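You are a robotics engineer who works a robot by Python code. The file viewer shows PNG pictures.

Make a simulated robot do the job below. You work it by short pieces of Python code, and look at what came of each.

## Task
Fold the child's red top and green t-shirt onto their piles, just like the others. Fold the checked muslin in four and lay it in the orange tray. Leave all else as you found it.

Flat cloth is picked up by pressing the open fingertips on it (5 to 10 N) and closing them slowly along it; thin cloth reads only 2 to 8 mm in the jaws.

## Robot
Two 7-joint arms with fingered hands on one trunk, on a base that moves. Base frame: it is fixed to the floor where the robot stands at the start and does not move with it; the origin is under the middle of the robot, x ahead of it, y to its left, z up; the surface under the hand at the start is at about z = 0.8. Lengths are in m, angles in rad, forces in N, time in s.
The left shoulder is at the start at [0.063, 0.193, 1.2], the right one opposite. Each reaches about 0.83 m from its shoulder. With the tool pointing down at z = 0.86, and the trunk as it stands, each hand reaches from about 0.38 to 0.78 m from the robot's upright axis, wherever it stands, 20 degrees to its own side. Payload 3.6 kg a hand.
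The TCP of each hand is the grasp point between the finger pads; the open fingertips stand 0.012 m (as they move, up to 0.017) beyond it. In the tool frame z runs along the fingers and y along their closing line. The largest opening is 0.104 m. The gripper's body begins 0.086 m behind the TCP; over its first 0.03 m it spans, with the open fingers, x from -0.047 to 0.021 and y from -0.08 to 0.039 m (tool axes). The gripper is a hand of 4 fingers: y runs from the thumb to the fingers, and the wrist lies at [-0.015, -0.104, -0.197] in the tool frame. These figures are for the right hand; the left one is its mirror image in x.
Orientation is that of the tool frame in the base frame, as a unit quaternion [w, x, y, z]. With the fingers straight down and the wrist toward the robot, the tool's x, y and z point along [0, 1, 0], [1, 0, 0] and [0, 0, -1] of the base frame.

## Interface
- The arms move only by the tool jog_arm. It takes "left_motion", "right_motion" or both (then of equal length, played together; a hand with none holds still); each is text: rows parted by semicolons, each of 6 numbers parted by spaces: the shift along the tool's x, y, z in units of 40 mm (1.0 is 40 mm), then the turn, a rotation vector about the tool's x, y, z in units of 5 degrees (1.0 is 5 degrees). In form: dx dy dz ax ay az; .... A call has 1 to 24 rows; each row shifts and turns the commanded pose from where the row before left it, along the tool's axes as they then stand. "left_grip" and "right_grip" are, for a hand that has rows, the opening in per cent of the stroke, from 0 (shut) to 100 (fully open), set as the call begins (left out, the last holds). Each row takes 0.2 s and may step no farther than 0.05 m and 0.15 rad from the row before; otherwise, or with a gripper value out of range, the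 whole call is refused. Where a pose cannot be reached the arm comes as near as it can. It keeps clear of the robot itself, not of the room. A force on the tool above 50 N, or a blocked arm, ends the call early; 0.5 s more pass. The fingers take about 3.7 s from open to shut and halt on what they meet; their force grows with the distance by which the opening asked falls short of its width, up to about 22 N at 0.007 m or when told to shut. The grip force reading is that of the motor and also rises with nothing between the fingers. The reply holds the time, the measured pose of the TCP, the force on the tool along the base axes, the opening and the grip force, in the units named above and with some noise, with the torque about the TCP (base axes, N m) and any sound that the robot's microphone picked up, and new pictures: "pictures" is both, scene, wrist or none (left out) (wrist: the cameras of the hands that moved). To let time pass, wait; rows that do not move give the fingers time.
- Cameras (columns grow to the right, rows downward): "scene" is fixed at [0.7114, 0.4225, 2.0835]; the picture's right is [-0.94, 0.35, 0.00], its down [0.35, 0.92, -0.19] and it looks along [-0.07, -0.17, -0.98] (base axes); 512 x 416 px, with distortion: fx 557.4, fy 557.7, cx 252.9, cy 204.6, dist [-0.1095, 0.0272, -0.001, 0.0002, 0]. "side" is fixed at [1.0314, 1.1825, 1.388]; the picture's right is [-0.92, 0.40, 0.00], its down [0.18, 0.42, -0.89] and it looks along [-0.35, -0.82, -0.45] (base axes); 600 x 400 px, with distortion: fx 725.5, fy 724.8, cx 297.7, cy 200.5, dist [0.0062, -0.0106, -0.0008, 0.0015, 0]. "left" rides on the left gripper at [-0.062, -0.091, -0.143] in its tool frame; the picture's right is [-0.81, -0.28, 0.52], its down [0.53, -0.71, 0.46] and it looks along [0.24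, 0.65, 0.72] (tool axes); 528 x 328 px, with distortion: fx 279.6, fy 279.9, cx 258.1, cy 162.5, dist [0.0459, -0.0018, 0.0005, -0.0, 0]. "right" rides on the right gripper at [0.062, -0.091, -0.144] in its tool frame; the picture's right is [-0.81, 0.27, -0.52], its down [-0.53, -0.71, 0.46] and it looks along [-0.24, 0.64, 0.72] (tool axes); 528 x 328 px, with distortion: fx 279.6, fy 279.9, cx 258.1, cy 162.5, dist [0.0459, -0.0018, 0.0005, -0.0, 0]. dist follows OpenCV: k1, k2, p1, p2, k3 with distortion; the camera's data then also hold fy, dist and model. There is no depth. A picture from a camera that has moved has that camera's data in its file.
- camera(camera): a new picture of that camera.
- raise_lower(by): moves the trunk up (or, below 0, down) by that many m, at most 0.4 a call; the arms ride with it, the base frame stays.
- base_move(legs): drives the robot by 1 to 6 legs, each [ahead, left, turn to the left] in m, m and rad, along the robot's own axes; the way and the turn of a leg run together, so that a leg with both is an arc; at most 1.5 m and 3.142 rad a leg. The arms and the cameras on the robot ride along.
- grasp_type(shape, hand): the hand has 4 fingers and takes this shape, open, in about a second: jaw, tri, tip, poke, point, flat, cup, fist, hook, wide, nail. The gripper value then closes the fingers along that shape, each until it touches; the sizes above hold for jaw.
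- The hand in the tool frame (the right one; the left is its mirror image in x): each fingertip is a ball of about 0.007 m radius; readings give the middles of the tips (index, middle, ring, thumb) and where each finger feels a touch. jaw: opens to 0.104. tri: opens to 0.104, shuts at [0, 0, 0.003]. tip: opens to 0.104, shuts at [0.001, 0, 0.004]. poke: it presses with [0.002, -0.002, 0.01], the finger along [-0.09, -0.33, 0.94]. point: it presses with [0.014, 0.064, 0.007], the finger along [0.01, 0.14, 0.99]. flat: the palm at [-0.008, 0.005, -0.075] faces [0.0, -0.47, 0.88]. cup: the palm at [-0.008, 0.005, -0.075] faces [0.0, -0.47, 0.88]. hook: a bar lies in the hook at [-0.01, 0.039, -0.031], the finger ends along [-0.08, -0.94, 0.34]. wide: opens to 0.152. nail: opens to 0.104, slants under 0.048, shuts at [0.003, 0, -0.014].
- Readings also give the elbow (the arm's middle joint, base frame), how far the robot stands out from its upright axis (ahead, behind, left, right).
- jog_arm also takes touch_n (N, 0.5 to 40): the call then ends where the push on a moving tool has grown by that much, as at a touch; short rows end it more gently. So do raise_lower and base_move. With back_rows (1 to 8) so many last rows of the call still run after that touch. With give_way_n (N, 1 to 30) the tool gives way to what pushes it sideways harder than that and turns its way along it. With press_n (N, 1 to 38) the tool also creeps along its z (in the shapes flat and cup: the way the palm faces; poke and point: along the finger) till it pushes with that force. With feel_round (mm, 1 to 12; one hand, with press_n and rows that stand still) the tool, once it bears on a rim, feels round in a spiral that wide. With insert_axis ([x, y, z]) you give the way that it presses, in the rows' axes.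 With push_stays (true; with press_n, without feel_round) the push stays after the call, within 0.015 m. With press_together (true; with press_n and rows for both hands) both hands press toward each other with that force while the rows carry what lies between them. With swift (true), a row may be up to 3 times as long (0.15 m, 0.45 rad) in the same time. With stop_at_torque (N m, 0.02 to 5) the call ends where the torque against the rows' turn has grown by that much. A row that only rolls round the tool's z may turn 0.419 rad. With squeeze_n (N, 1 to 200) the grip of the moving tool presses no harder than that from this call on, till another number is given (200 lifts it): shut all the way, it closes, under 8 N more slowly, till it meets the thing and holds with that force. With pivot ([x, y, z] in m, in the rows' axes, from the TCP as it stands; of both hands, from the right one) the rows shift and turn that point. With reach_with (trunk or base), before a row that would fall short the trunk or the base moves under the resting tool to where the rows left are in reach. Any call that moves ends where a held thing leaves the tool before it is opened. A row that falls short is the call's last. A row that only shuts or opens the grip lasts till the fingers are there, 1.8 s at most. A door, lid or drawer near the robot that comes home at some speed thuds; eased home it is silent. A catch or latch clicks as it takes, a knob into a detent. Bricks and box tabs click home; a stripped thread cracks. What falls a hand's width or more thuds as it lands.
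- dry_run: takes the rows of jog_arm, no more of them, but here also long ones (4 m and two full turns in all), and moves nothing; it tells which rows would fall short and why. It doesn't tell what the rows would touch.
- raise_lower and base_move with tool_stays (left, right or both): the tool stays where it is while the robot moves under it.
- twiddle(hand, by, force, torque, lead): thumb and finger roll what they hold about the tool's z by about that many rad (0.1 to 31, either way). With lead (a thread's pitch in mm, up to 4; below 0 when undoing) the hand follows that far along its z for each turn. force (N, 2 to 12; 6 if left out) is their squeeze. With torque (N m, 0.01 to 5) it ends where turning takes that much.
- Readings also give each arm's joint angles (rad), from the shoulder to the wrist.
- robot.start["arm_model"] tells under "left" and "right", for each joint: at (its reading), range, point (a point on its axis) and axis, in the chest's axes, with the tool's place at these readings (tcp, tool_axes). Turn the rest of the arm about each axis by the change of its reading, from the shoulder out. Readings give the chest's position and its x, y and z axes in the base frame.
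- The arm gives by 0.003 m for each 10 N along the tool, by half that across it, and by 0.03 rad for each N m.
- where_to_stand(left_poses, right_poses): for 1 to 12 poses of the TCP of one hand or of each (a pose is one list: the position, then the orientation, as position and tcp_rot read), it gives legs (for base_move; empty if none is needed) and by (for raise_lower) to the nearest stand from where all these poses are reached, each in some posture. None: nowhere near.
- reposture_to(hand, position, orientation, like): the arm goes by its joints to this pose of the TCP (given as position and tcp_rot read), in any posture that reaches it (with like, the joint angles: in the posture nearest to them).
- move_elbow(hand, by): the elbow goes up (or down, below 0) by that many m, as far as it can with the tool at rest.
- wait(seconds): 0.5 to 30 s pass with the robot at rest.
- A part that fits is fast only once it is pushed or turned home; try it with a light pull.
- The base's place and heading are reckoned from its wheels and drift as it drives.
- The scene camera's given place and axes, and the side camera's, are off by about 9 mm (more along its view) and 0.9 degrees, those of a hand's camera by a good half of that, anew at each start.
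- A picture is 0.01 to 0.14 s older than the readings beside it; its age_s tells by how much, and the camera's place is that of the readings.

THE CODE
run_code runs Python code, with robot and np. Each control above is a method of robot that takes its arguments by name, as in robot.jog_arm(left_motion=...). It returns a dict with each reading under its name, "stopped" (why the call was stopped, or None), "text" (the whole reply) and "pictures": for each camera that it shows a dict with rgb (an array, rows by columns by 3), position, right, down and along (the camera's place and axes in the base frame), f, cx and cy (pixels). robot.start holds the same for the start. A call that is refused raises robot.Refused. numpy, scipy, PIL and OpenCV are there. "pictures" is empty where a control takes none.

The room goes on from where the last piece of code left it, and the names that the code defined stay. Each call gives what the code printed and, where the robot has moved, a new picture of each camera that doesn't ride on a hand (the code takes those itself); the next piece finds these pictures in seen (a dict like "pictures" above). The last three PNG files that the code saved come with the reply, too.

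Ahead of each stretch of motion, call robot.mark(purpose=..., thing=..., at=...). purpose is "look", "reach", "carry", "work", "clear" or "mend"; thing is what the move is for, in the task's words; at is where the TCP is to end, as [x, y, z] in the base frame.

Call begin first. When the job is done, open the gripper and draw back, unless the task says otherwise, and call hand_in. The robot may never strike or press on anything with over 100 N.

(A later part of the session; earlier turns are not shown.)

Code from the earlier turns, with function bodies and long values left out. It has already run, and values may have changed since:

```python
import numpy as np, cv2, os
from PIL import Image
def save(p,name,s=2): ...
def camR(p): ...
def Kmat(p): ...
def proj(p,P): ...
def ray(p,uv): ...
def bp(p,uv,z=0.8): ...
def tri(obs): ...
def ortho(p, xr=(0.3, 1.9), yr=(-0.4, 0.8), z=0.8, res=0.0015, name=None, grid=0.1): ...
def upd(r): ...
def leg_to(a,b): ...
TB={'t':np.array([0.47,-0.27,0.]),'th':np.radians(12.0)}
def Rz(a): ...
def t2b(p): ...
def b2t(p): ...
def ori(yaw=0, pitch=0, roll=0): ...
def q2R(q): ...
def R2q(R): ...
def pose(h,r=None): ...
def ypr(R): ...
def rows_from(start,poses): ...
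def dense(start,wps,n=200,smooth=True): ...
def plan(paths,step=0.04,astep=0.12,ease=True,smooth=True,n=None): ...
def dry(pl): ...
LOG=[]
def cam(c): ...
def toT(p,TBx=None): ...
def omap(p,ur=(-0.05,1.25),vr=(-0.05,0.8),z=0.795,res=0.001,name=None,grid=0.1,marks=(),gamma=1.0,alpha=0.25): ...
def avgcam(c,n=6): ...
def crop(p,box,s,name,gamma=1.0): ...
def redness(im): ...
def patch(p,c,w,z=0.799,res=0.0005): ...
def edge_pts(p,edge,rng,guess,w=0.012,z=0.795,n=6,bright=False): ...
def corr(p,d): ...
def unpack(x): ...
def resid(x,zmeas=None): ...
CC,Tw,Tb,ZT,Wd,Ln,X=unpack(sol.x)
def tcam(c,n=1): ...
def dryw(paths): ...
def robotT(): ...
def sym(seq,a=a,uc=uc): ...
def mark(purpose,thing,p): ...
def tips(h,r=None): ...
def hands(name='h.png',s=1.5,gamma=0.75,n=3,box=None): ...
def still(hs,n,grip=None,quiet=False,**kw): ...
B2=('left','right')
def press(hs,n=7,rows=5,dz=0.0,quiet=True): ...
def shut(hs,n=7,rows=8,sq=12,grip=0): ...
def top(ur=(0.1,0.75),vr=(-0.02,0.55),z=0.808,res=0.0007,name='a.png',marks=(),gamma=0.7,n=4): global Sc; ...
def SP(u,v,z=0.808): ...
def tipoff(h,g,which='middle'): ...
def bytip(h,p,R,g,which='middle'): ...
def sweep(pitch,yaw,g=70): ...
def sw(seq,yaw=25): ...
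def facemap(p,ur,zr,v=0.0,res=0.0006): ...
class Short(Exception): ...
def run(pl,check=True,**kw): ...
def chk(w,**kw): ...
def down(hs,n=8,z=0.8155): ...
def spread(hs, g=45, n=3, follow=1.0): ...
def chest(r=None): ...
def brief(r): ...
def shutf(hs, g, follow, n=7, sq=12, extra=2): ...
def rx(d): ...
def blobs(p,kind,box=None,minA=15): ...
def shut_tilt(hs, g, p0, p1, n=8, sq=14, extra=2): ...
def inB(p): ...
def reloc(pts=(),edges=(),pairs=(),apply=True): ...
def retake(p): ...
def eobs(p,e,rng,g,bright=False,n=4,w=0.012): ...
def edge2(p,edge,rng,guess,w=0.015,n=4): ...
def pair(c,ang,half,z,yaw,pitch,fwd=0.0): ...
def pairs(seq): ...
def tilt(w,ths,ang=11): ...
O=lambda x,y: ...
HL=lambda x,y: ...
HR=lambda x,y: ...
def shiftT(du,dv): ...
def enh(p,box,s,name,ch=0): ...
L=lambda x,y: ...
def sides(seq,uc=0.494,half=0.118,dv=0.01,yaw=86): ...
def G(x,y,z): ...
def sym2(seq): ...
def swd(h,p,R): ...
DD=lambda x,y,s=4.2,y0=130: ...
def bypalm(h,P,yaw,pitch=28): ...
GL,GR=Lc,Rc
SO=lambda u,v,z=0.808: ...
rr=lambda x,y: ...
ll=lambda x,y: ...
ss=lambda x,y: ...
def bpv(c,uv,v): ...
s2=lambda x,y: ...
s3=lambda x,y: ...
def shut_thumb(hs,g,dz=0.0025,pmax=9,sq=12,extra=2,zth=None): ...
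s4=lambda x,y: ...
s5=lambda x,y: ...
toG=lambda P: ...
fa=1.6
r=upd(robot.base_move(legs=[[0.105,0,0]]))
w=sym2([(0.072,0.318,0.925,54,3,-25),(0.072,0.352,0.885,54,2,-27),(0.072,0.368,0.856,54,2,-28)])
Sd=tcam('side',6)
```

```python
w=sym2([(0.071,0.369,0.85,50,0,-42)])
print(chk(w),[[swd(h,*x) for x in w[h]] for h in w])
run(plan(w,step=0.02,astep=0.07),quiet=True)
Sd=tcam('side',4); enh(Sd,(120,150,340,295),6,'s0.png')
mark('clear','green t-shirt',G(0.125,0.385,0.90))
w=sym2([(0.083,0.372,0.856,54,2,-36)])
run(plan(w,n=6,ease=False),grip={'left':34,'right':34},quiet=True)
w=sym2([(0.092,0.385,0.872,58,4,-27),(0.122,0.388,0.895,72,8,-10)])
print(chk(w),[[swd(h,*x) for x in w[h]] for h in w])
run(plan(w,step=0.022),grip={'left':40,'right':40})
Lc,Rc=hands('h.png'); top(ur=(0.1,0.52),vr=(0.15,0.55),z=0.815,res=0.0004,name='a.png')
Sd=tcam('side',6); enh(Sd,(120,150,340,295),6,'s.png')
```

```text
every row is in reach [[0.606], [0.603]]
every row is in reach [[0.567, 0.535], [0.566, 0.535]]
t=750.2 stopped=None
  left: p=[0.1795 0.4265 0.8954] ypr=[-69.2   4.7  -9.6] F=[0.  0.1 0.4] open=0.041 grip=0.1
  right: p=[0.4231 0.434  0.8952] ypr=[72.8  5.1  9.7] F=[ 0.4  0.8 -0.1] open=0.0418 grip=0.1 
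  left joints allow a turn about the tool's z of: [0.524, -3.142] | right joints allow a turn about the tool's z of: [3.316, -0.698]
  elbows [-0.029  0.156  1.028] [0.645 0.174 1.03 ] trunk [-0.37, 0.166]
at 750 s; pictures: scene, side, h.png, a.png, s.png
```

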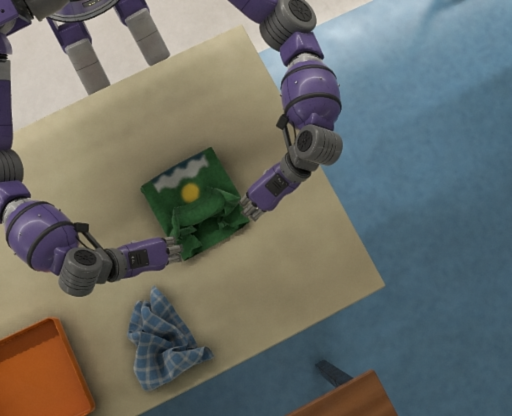

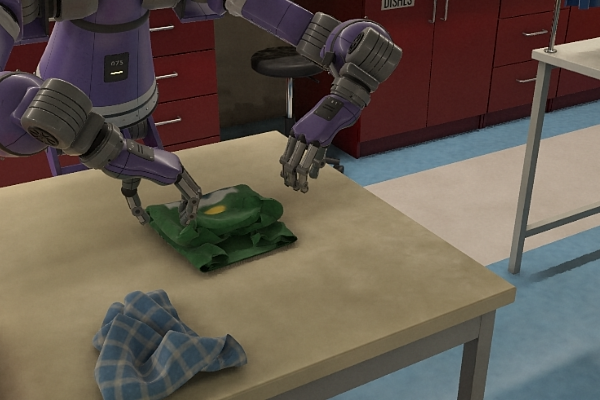

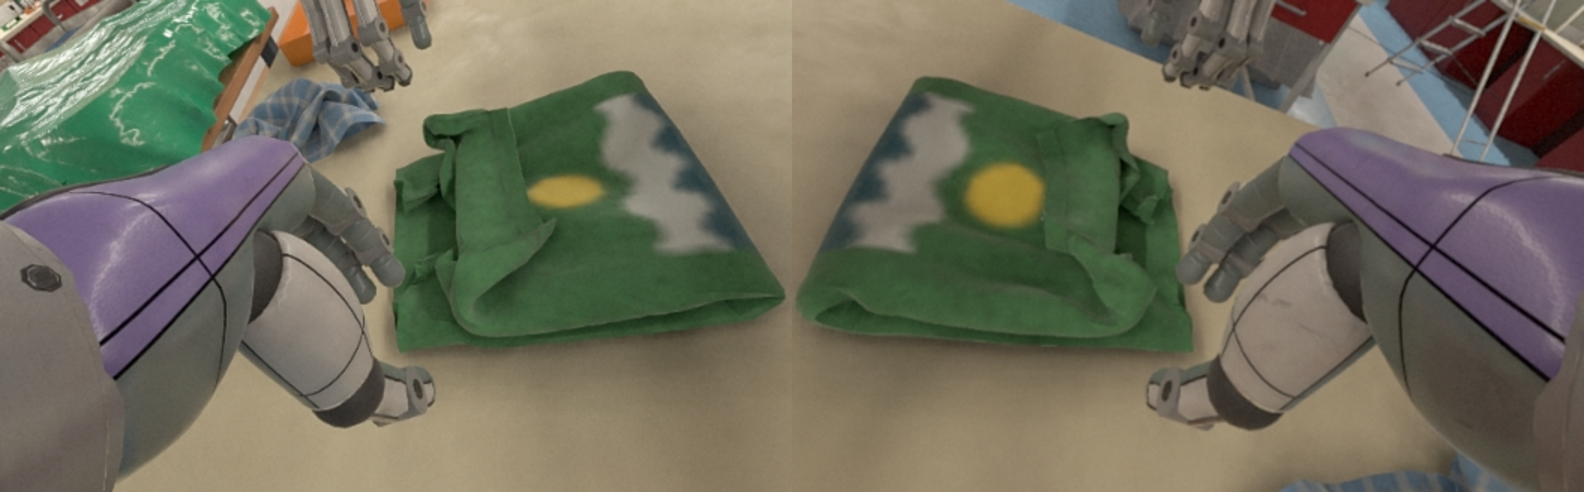

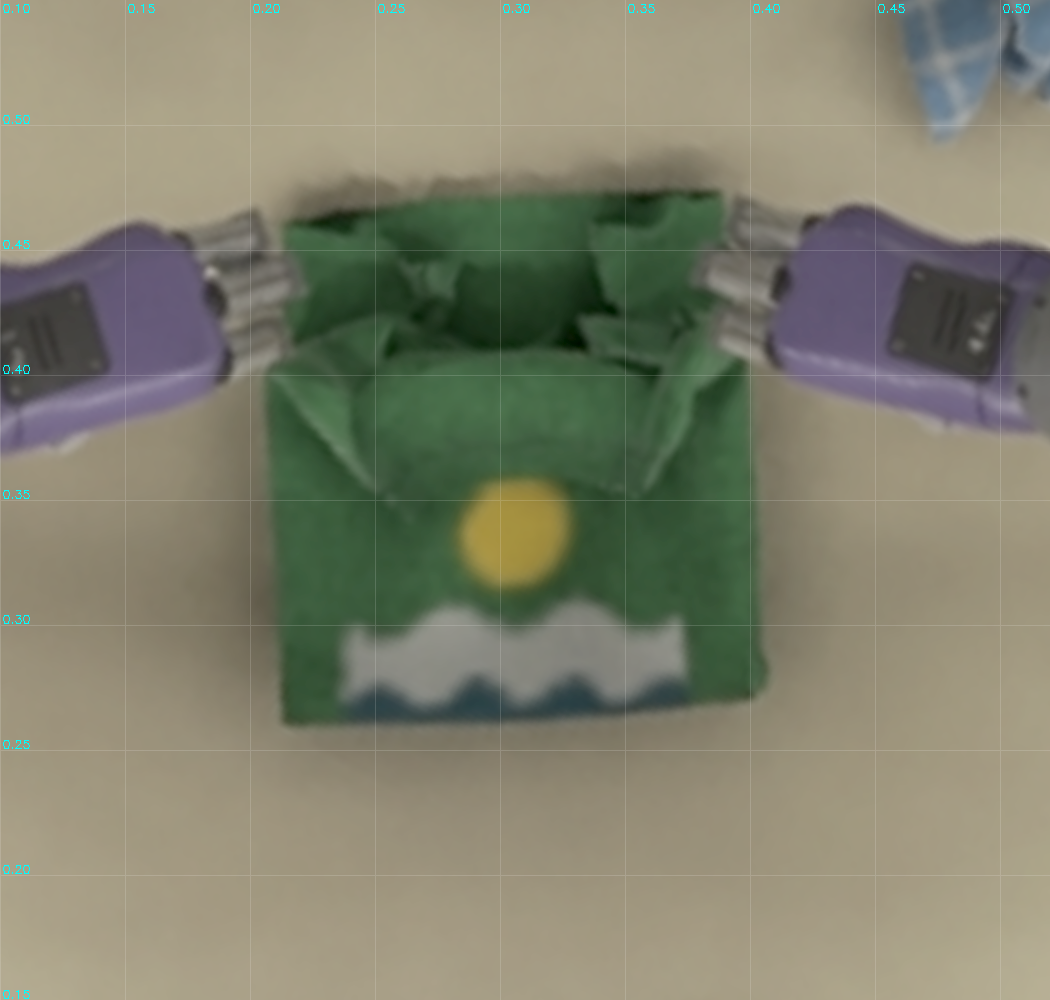

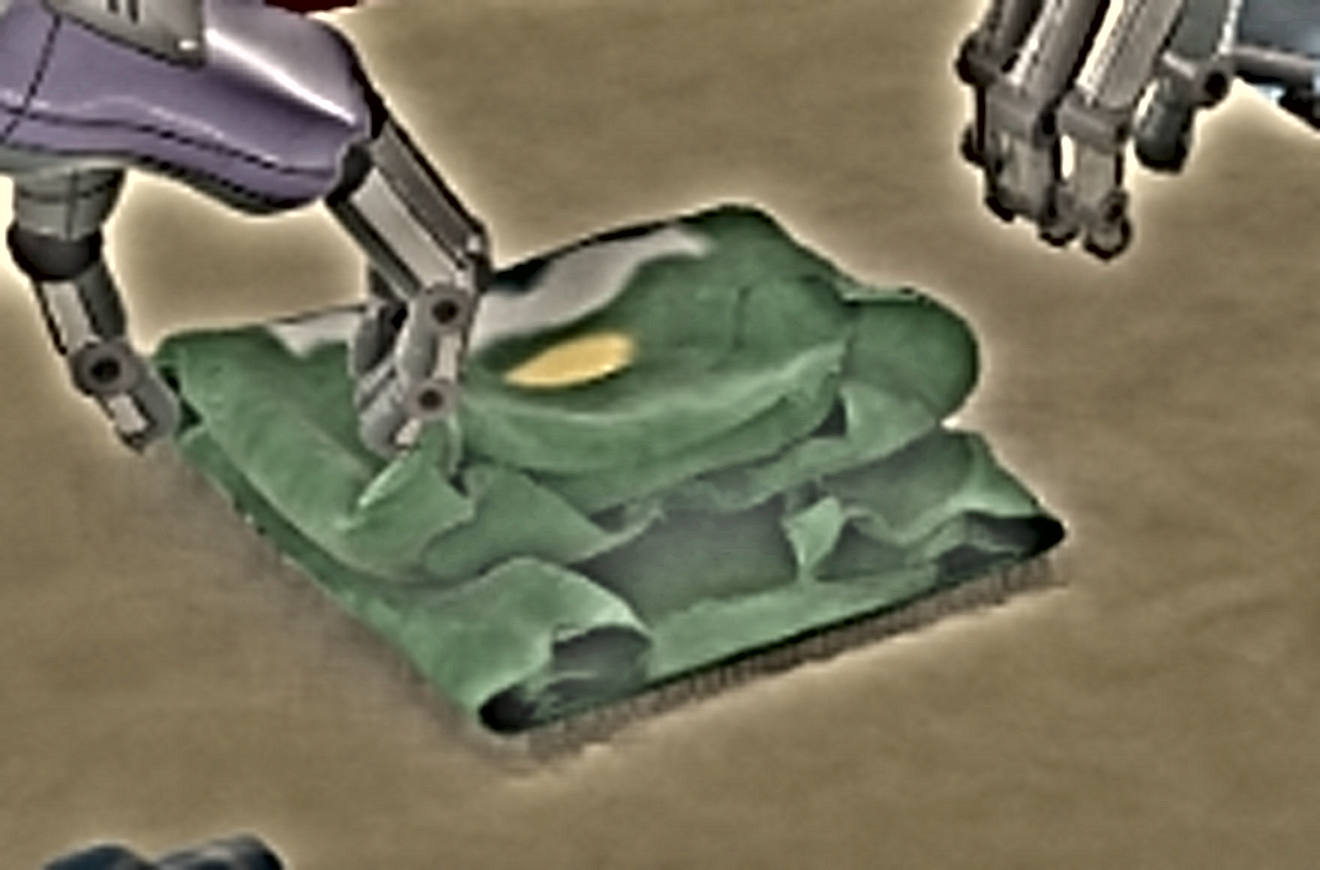

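```python
Sc=tcam('scene',6)
for nm,o in dict(Ltip=[HL(556,219),HR(1040,133),SO(0.264,0.343,0.815)],Rtip=[HL(509,109),HR(1050,250),SO(0.354,0.353,0.815)],sun=[HL(567,192),HR(1006,195),SO(0.306,0.337,0.815)],
   Lsh=[HL(468,302),HR(1122,117)],Rsh=[HL(428,122),HR(1125,295)],Lband=[HL(522,228),HR(1070,122)],waveR=[HL(600,101),HR(915,246)],waveL=[HL(655,246),HR(972,110)]).items():
    X,e=tri(o); print(nm,np.round(X,4),np.round(e,4),toG(X))
enh(Lc,(250,35,528,245),4.5,'l.png'); enh(Rc,(0,35,278,245),4.5,'r.png')
```

```text
Ltip [0.265  0.3521 0.8446] [0.0007 0.0015 0.0021] [-0.038  0.31   0.845]
Rtip [0.3607 0.3685 0.8548] [0.004  0.0097 0.0105] [0.058 0.324 0.855]
sun [0.3065 0.3412 0.821 ] [0.0009 0.0018 0.0027] [0.003 0.298 0.821]
Lsh [0.2165 0.4072 0.8454] [0.0015 0.0015] [-0.085  0.367  0.845]
Rsh [0.3845 0.4249 0.8509] [0.0071 0.0071] [0.084 0.38  0.851]
Lband [0.2552 0.3709 0.8535] [0.0003 0.0003] [-0.047  0.329  0.853]
waveR [0.3713 0.3108 0.8367] [0.0016 0.0016] [0.067 0.266 0.837]
waveL [0.2457 0.3075 0.8303] [0.0006 0.0006] [-0.058  0.266  0.83 ]
at 750 s; pictures: l.png, r.png
```

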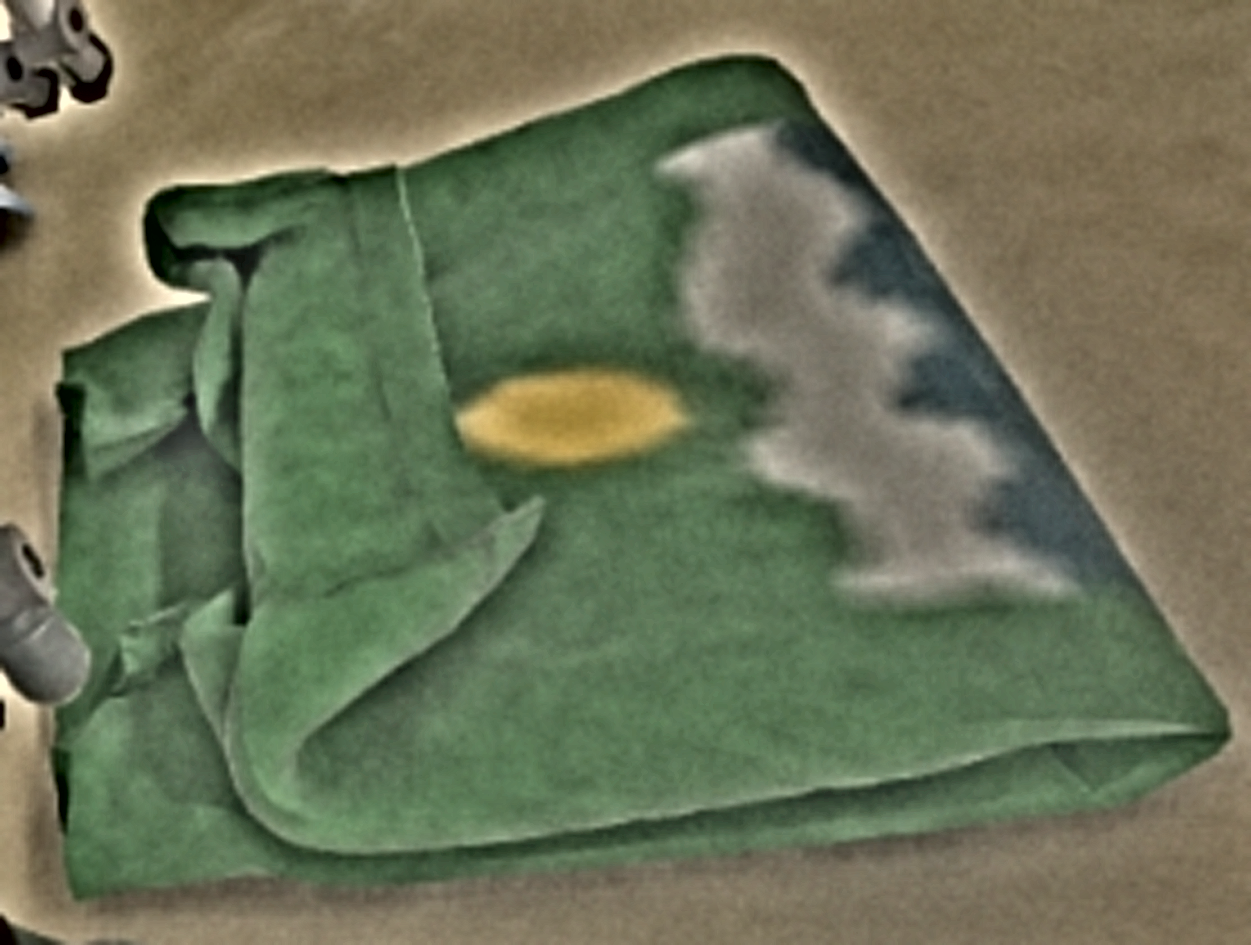

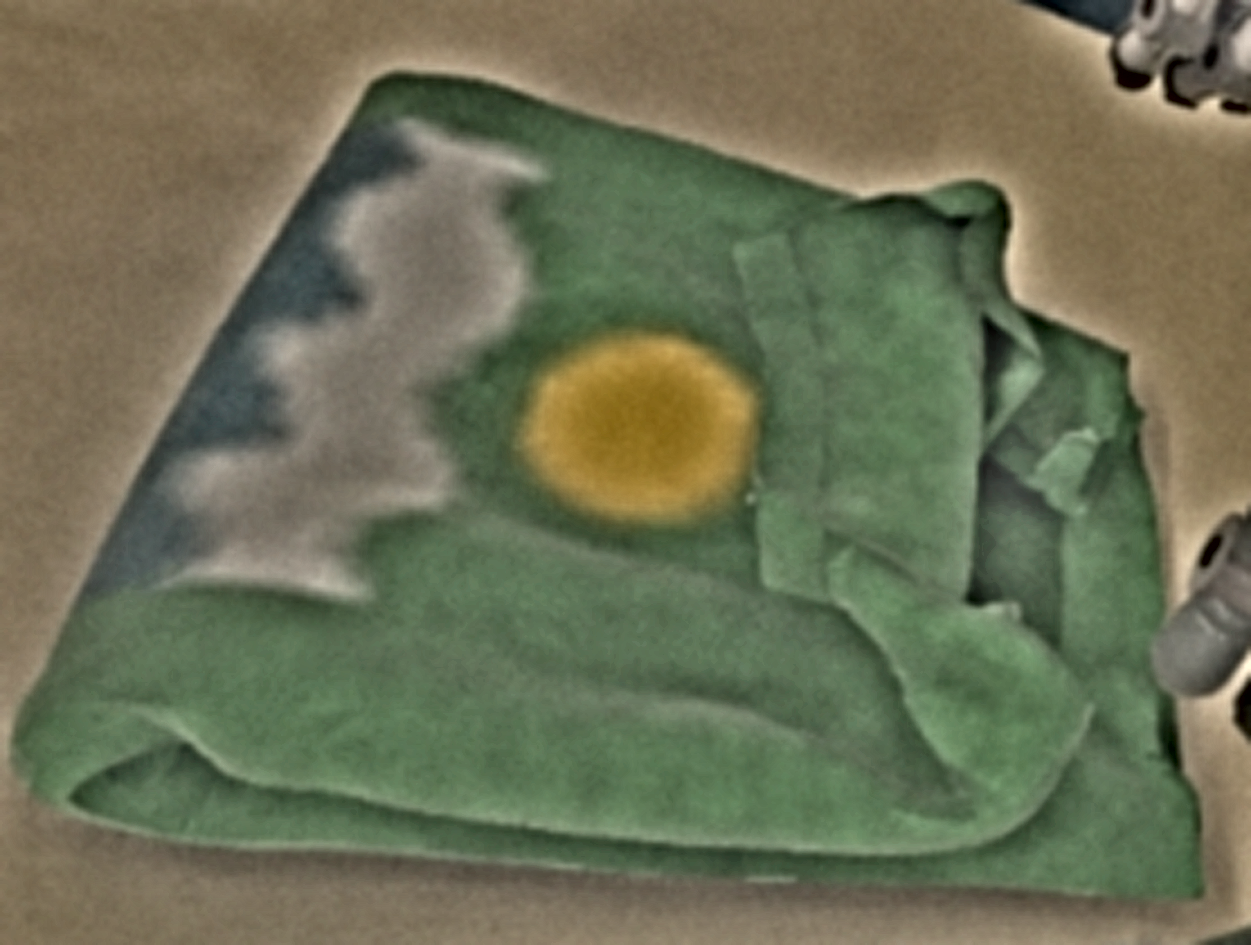

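```python
w=sym2([(0.11,0.32,0.90,70,0,-4),(0.078,0.252,0.878,68,-5,0),(0.072,0.255,0.853,68,-6,2),(0.072,0.282,0.8455,68,-6,2),(0.072,0.33,0.849,68,-6,0),(0.072,0.375,0.853,68,-6,-4),(0.072,0.412,0.852,68,-6,-8),(0.085,0.418,0.875,70,-2,-6),(0.122,0.395,0.897,74,8,-4)])
print(chk(w),[[swd(h,*x) for x in w[h]] for h in w])
mark('work','green t-shirt',G(0.072,0.412,0.852))
run(plan(w,step=0.022),grip={'left':20,'right':20})
Lc,Rc=hands('h.png'); top(ur=(0.1,0.52),vr=(0.15,0.55),z=0.82,res=0.0004,name='a.png')
Sd=tcam('side',6); enh(Sd,(120,150,340,295),6,'s.png')
```

```text
every row is in reach [[0.45, 0.374, 0.377, 0.404, 0.458, 0.515, 0.566, 0.559, 0.528], [0.449, 0.372, 0.375, 0.402, 0.456, 0.513, 0.564, 0.557, 0.527]]
t=754.8 stopped=None
  left: p=[0.1777 0.4338 0.8965] ypr=[-72.    6.5  -3.7] F=[-0.  -0.1  0.1] open=0.0213 grip=0.1
  right: p=[0.4225 0.4417 0.8977] ypr=[75.   6.9  3.6] F=[ 0.3  1.1 -0.3] open=0.0227 grip=0.0 
  left joints allow a turn about the tool's z of: [0.698, -3.316] | right joints allow a turn about the tool's z of: [3.491, -0.698]
  elbows [-0.034  0.15   1.022] [0.653 0.169 1.027] trunk [-0.37, 0.166]
at 755 s; pictures: scene, side, h.png, a.png, s.png
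```

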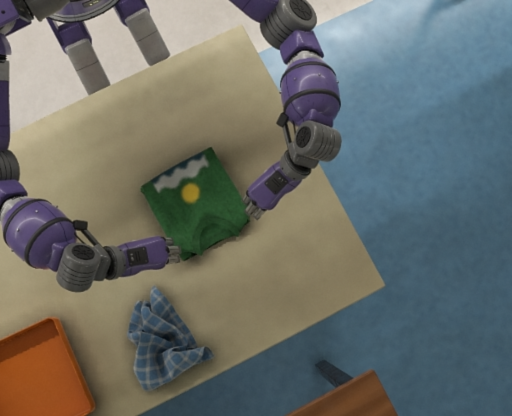

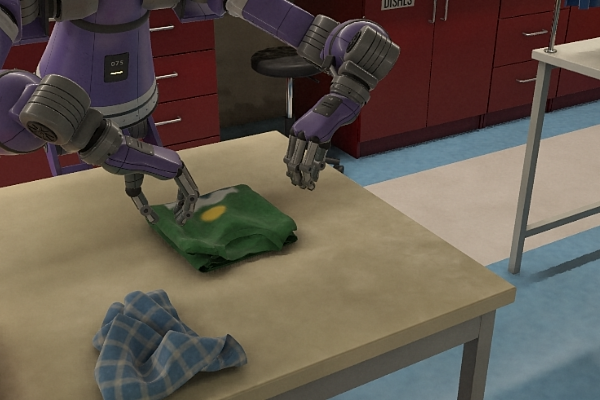

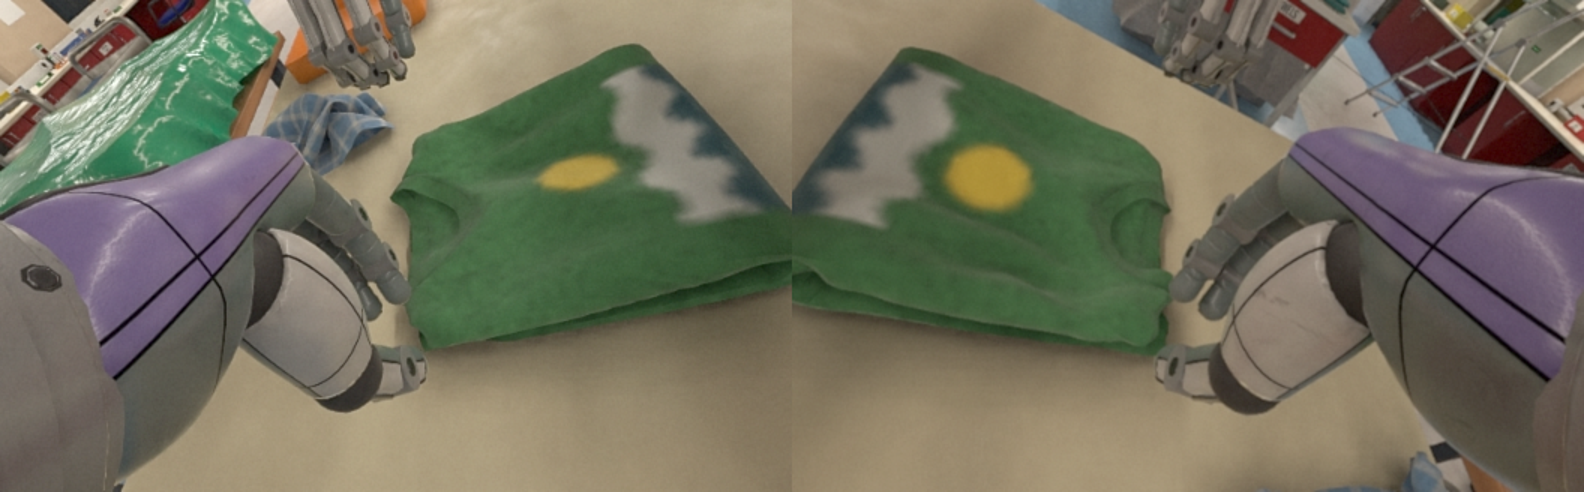

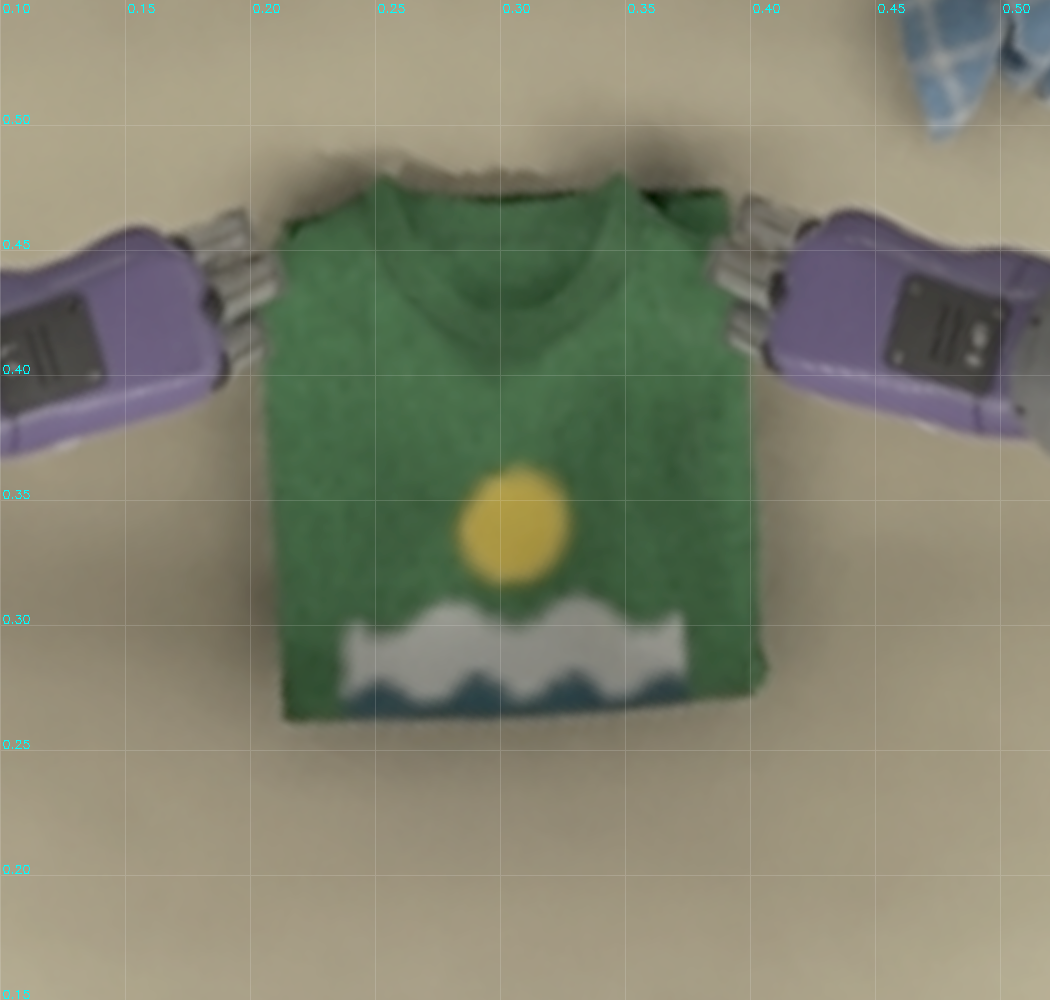

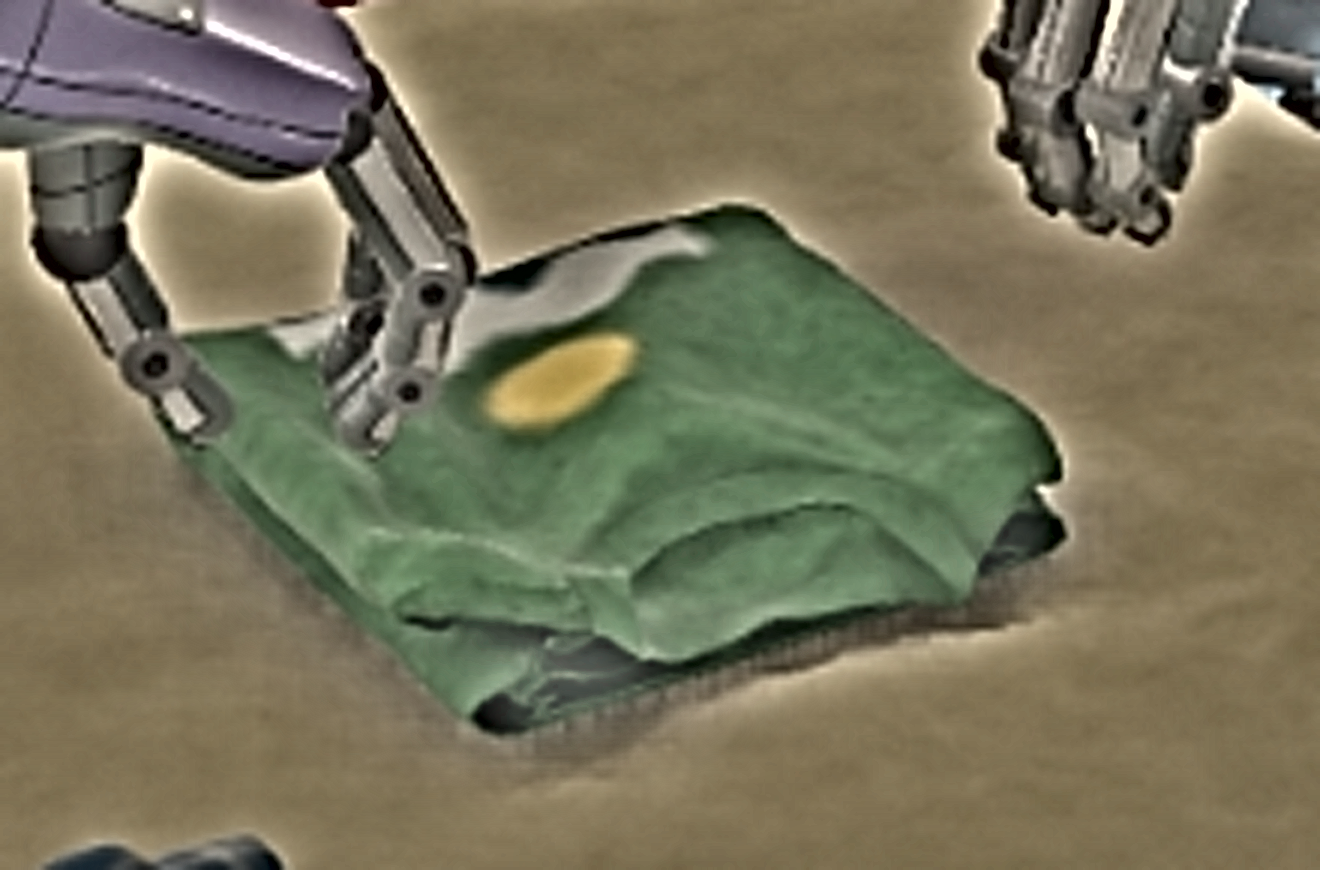

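```python
import re
pos=[]
for t in LOG:
    m=re.search(r'robot x, y, heading: \[([^\]]+)\]',t)
    if m:
        x,y,h=map(float,m.group(1).split(',')); q=(*np.round(b2t([x,y,0])[:2],2),round(np.degrees(h-TB['th'])-90))
        if not pos or pos[-1]!=q: pos.append(q)
print([tuple(map(float,q)) for q in pos])
print(LOG[-1])
print([l for t in LOG for l in t.split('\n') if 'bump' in l or 'crawl' in l][:10])
print(type(GL),GL.keys() if isinstance(GL,dict) else None, np.round(GL['position'],3),np.round(GR['position'],3))
Image.fromarray(np.concatenate([GL['rgb'],GR['rgb']],1)).resize((1584,492),Image.BICUBIC).save('g.png')
```

```text
[(0.43, -0.31, 0.0), (0.95, -0.31, 1.0), (0.49, -0.32, 1.0), (0.48, -0.26, 1.0), (0.49, -0.2, 1.0), (0.99, -0.29, 1.0), (0.28, -0.19, 2.0), (0.34, -0.22, 2.0), (0.27, -0.23, 2.0), (0.32, -0.27, 2.0), (0.31, -0.17, 2.0)]
time: 754.8
left_position: [0.5378, 0.1769, 0.8965]
left_tcp_rot: [0.056, 0.486, 0.871, 0.034]
left_contact_force: [0.0, -0.1, 0.1]
left_ft_torque: [0.02, 0.0, 0.01]
left_opening: 0.0213
left_grip_force: 0.1
left_shape: jaw
left_fingertips: [[-0.0061, 0.0171, 0.0043], [0.0108, 0.0176, 0.0036], [0.0265, 0.0174, 0.0002], [0.0005, -0.0193, 0.0032]]
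left_joint angles: [1.602, 0.552, -0.808, 1.211, 1.599, -1.363, -0.84]
left_elbow: [0.401, -0.15, 1.022]
right_position: [0.7735, 0.2435, 0.8977]
right_tcp_rot: [-0.064, -0.7, 0.711, 0.021]
right_contact_force: [0.0, 1.1, -0.3]
right_ft_torque: [-0.14, 0.01, 0.12]
right_opening: 0.0227
right_grip_force: 0.0
right_shape: jaw
right_fingertips: [[0.0058, 0.0163, 0.0046], [-0.011, 0.018, 0.0039], [-0.0274, 0.0179, 0.0007], [-0.0003, -0.0178, 0.0033]]
right_joint angles: [1.616, 0.592, -0.848, 1.22, 1.644, -1.333, -0.845]
right_elbow: [1.063, 0.034, 1.027]
left joints allow a turn about the tool's z of: [0.698, -3.316]
right joints allow a turn about the tool's z of: [3.491, -0.698]
trunk travel left (down, up): [-0.37, 0.166]
robot x, y, heading: [0.8137, -0.3734, 1.847]
stands out: [0.66, 0.27, 0.41, 0.42]
chest position: [0.7997, -0.3171, 1.1468]
chest axes: [[-0.2344, 0.8299, -0.5063], [-0.9624, -0.2718, 0.0], [-0.1376, 0.4873, 0.8623]]
[]
<class 'dict'> dict_keys(['position', 'right', 'down', 'along', 'f', 'cx', 'cy', 'fy', 'dist', 'model', 'age_s', 'rgb', 'name', 'tcp', 'q', '_same', 'raw']) [0.962 0.247 1.187] [1.117 0.269 1.179]
at 755 s; pictures: g.png
```

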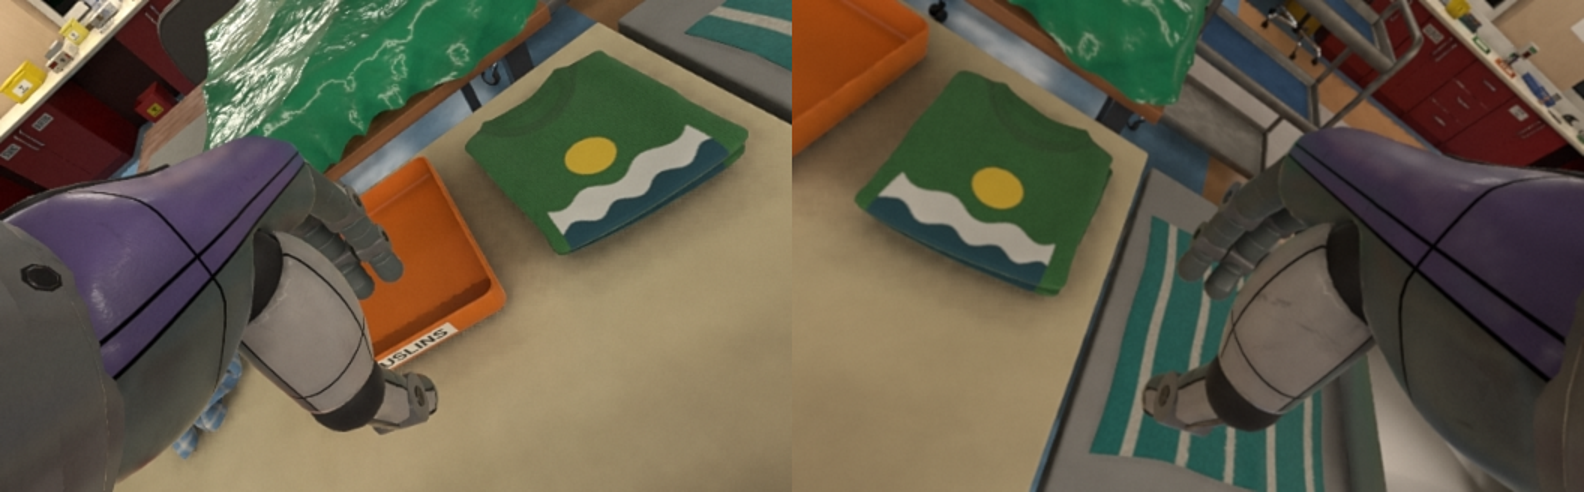

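```python
print(robot.start.get('stands out'), robot.start['pictures'].keys())
print(sorted(set(re.search(r'stands out: (\[[^\]]+\])',t).group(1) for t in LOG if 'stands out' in t),key=lambda s:eval(s)[0])[:5])
print(min(eval(re.search(r'stands out: (\[[^\]]+\])',t).group(1))[2] for t in LOG if 'stands out' in t),min(eval(re.search(r'stands out: (\[[^\]]+\])',t).group(1))[3] for t in LOG if 'stands out' in t))
P=robot.start['pictures']
crop(P['scene'],(0,0,512,416),2,'s0.png',0.7); crop(P['side'],(0,0,600,400),2,'s1.png',0.7)
import glob,os
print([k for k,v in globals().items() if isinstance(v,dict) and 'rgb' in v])
```

```text
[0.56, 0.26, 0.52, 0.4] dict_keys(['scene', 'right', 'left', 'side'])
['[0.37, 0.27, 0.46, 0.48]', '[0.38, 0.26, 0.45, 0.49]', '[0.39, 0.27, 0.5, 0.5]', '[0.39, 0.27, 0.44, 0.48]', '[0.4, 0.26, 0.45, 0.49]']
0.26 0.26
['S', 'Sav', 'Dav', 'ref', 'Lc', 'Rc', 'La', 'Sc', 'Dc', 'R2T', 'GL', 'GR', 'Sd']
at 755 s; pictures: s0.png, s1.png
```

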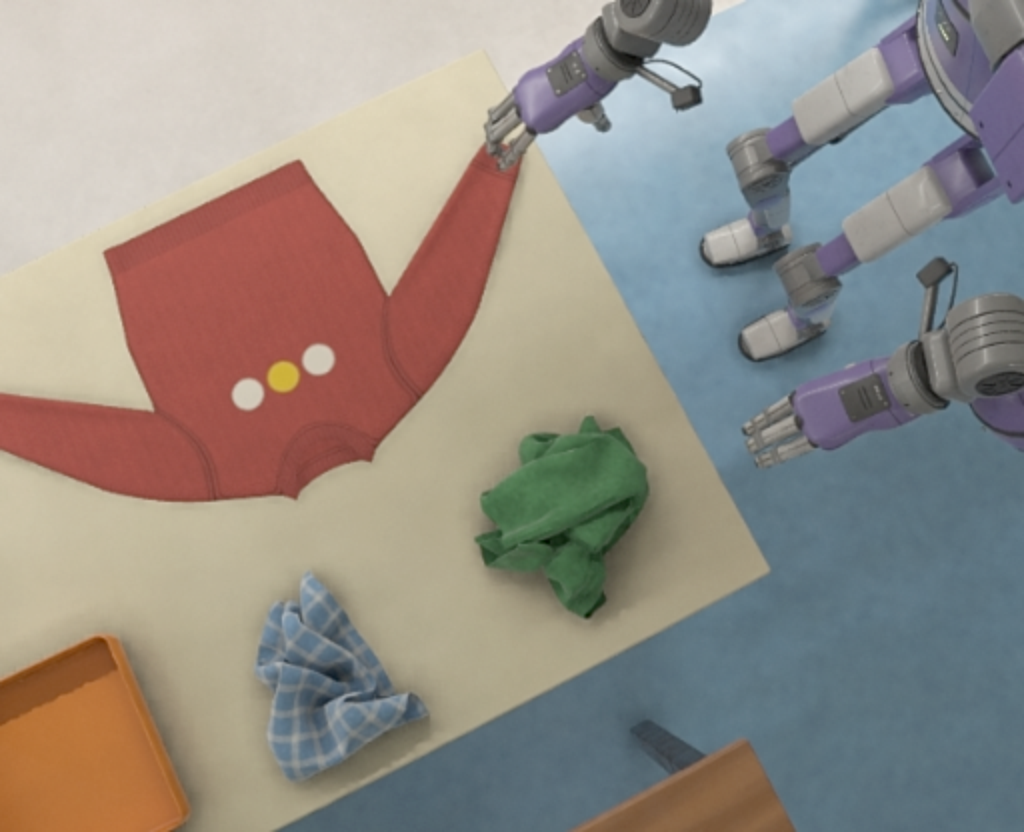

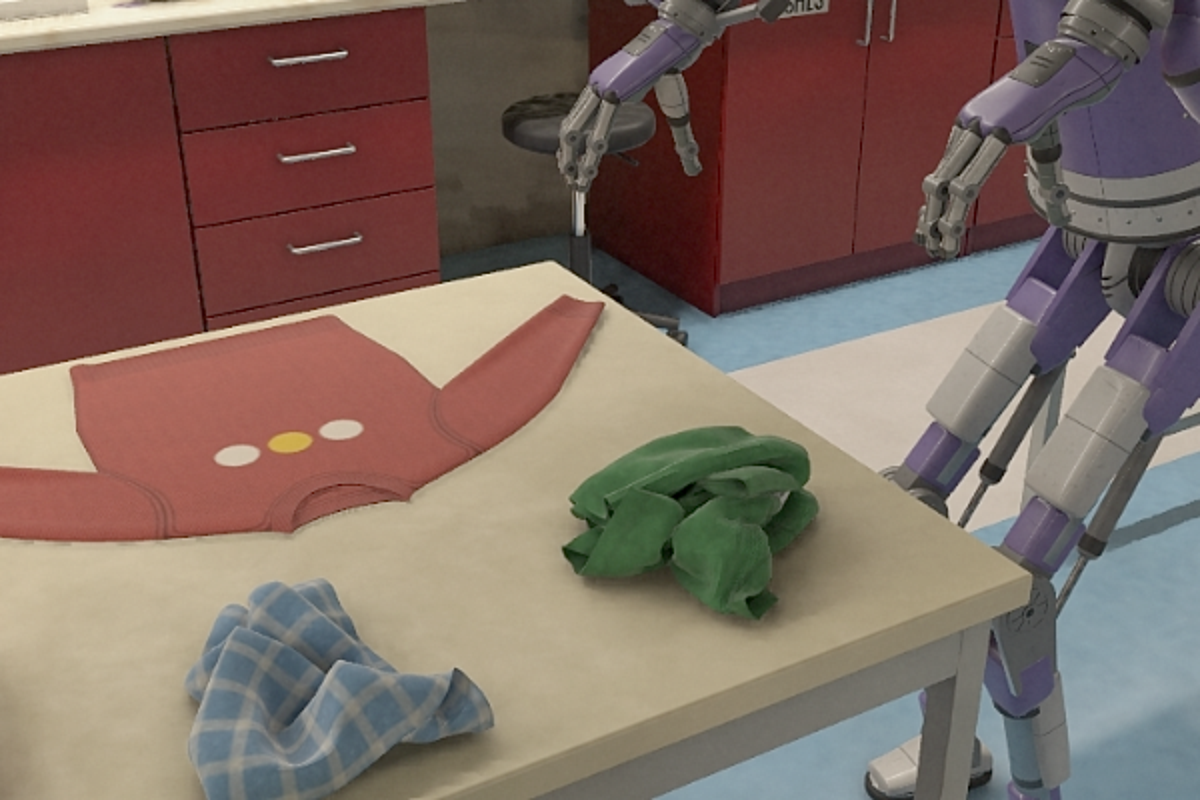

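```python
Sd=tcam('side',6); Sc=tcam('scene',6)
crop(Sd,(0,0,260,200),4,'s1.png',0.7); crop(Sc,(0,0,260,130),4.5,'s0.png',0.7)
P=robot.start['pictures']; print(robotT(),chest())
# start posture: body points in the robot's own frame
s0=corr(P['scene'],CC['scene']); d0=corr(P['side'],CC['side'])
for nm,(a,b) in dict(kneeL=((810,275),(1030,610)),kneeR=((758,160),(905,490)),thighL=((850,235),(1050,480)),thighLtop=((935,190),(1110,385)),toeR=((705,250),(868,778))).items():
    X,e=tri([(s0,np.array(a)/2),(d0,np.array(b)/2)]); print(nm,np.round(X,3),np.round(e,3))
print(robot.start['trunk travel left (down, up)'],robot.start['chest position'],robot.start['chest axes'])
```

```text
(array([ 0.313 , -0.1667]), np.float64(1.8892367908156444)) (array([ 0.313 , -0.1087,  1.1468]), np.float64(30.4176873416651), {'left': array([ 0.1199, -0.0976,  1.1367]), 'right': array([ 0.5049, -0.0853,  1.1367])})
kneeL [0.062 0.107 0.431] [0.014 0.014]
kneeR [ 0.098 -0.082  0.497] [0.004 0.004]
thighL [0.051 0.102 0.597] [0.009 0.009]
thighLtop [-0.031  0.098  0.697] [0.004 0.004]
toeR [ 0.095 -0.095  0.032] [0.001 0.001]
[-0.432, 0.104] [0.0449, -0.0, 1.2089] [[0.9039, 0.0, -0.4277], [0.0, 1.0, 0.0], [0.4277, 0.0, 0.9039]]
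at 755 s; pictures: s1.png, s0.png
```

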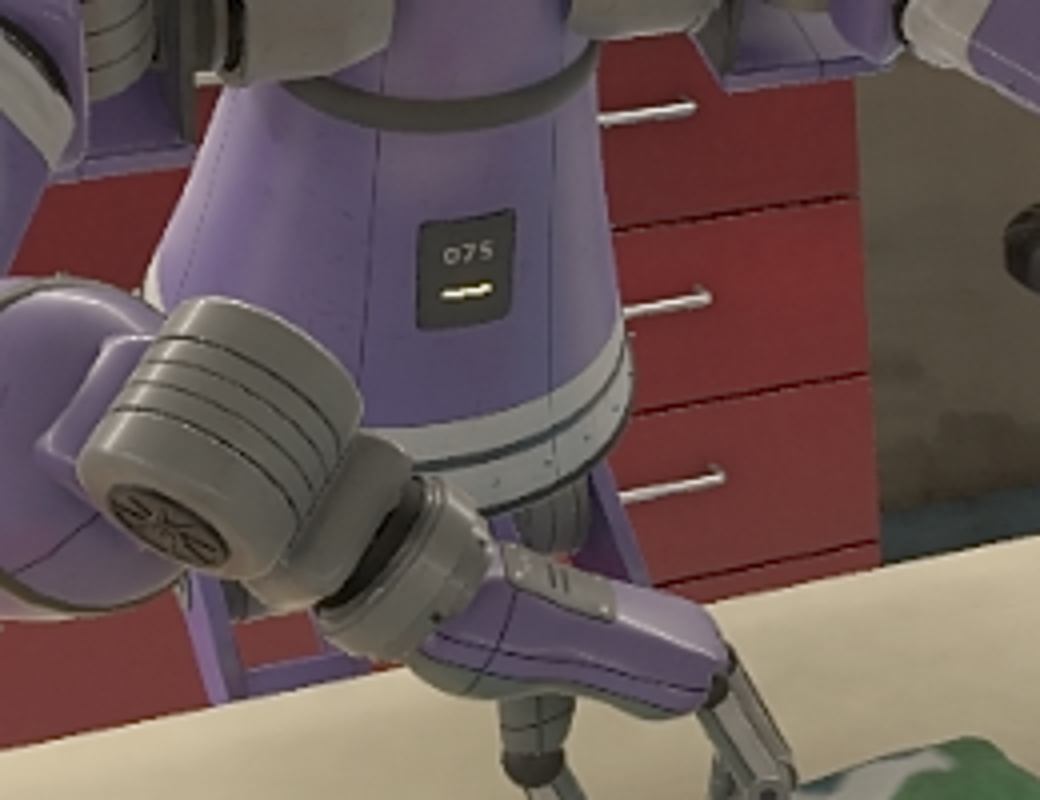

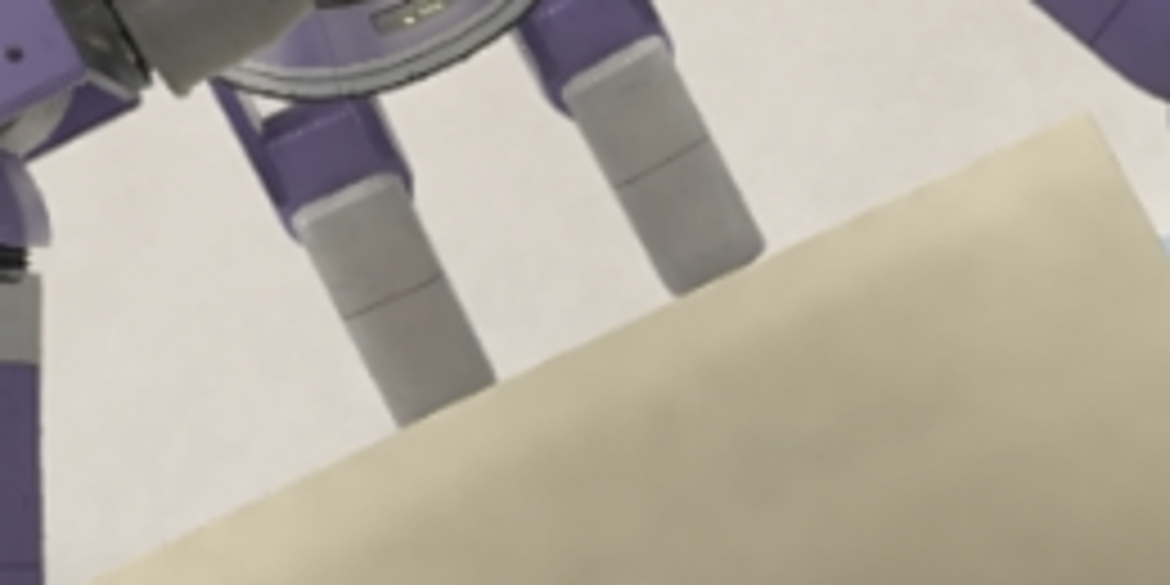

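```python
g=42; w={}
for h,s,x,y in (('left',-1,0.056,0.386),('right',1,0.059,0.388)):
    R=ori(s*78+fa,10); F=G(s*x,y,0.8185); p=F-R.apply([0,0.0075+0.052*g/100,0.004])
    w[h]=[(p+np.array([s*0.012,0,0.052]),R),(p+np.array([0,0,0.025]),R),(p+np.array([0,0,0.006]),R)]; print(h,np.round(p,4),swd(h,p,R))
print(chk(w))
mark('reach','green t-shirt',w['right'][-1][0])
run(plan(w,step=0.016),grip={'left':g,'right':g},quiet=True); down(B2,7,z=0.818)
for h in B2: print([toG(t).tolist() for t in tips(h)])
Lc,Rc=hands('h.png'); Sd=tcam('side',6); enh(Sd,(120,150,340,295),6,'s.png')
```

```text
left [0.216  0.4203 0.8173] 0.522
right [0.3887 0.4272 0.8173] 0.523
every row is in reach
press left p [0.2177 0.421  0.8174] F [-1.7 -0.3  8.5] centre of load (tool) [-0.003 -0.028  0.   ] None
press right p [0.3879 0.427  0.818 ] F [1.7 0.7 8.2] centre of load (tool) [ 0.017 -0.031  0.   ] None
[[-0.053, 0.381, 0.817], [-0.057, 0.398, 0.818], [-0.06, 0.414, 0.823], [-0.112, 0.375, 0.81]]
[[0.056, 0.383, 0.819], [0.06, 0.399, 0.819], [0.066, 0.414, 0.824], [0.115, 0.376, 0.811]]
at 758 s; pictures: scene, side, h.png, s.png
```

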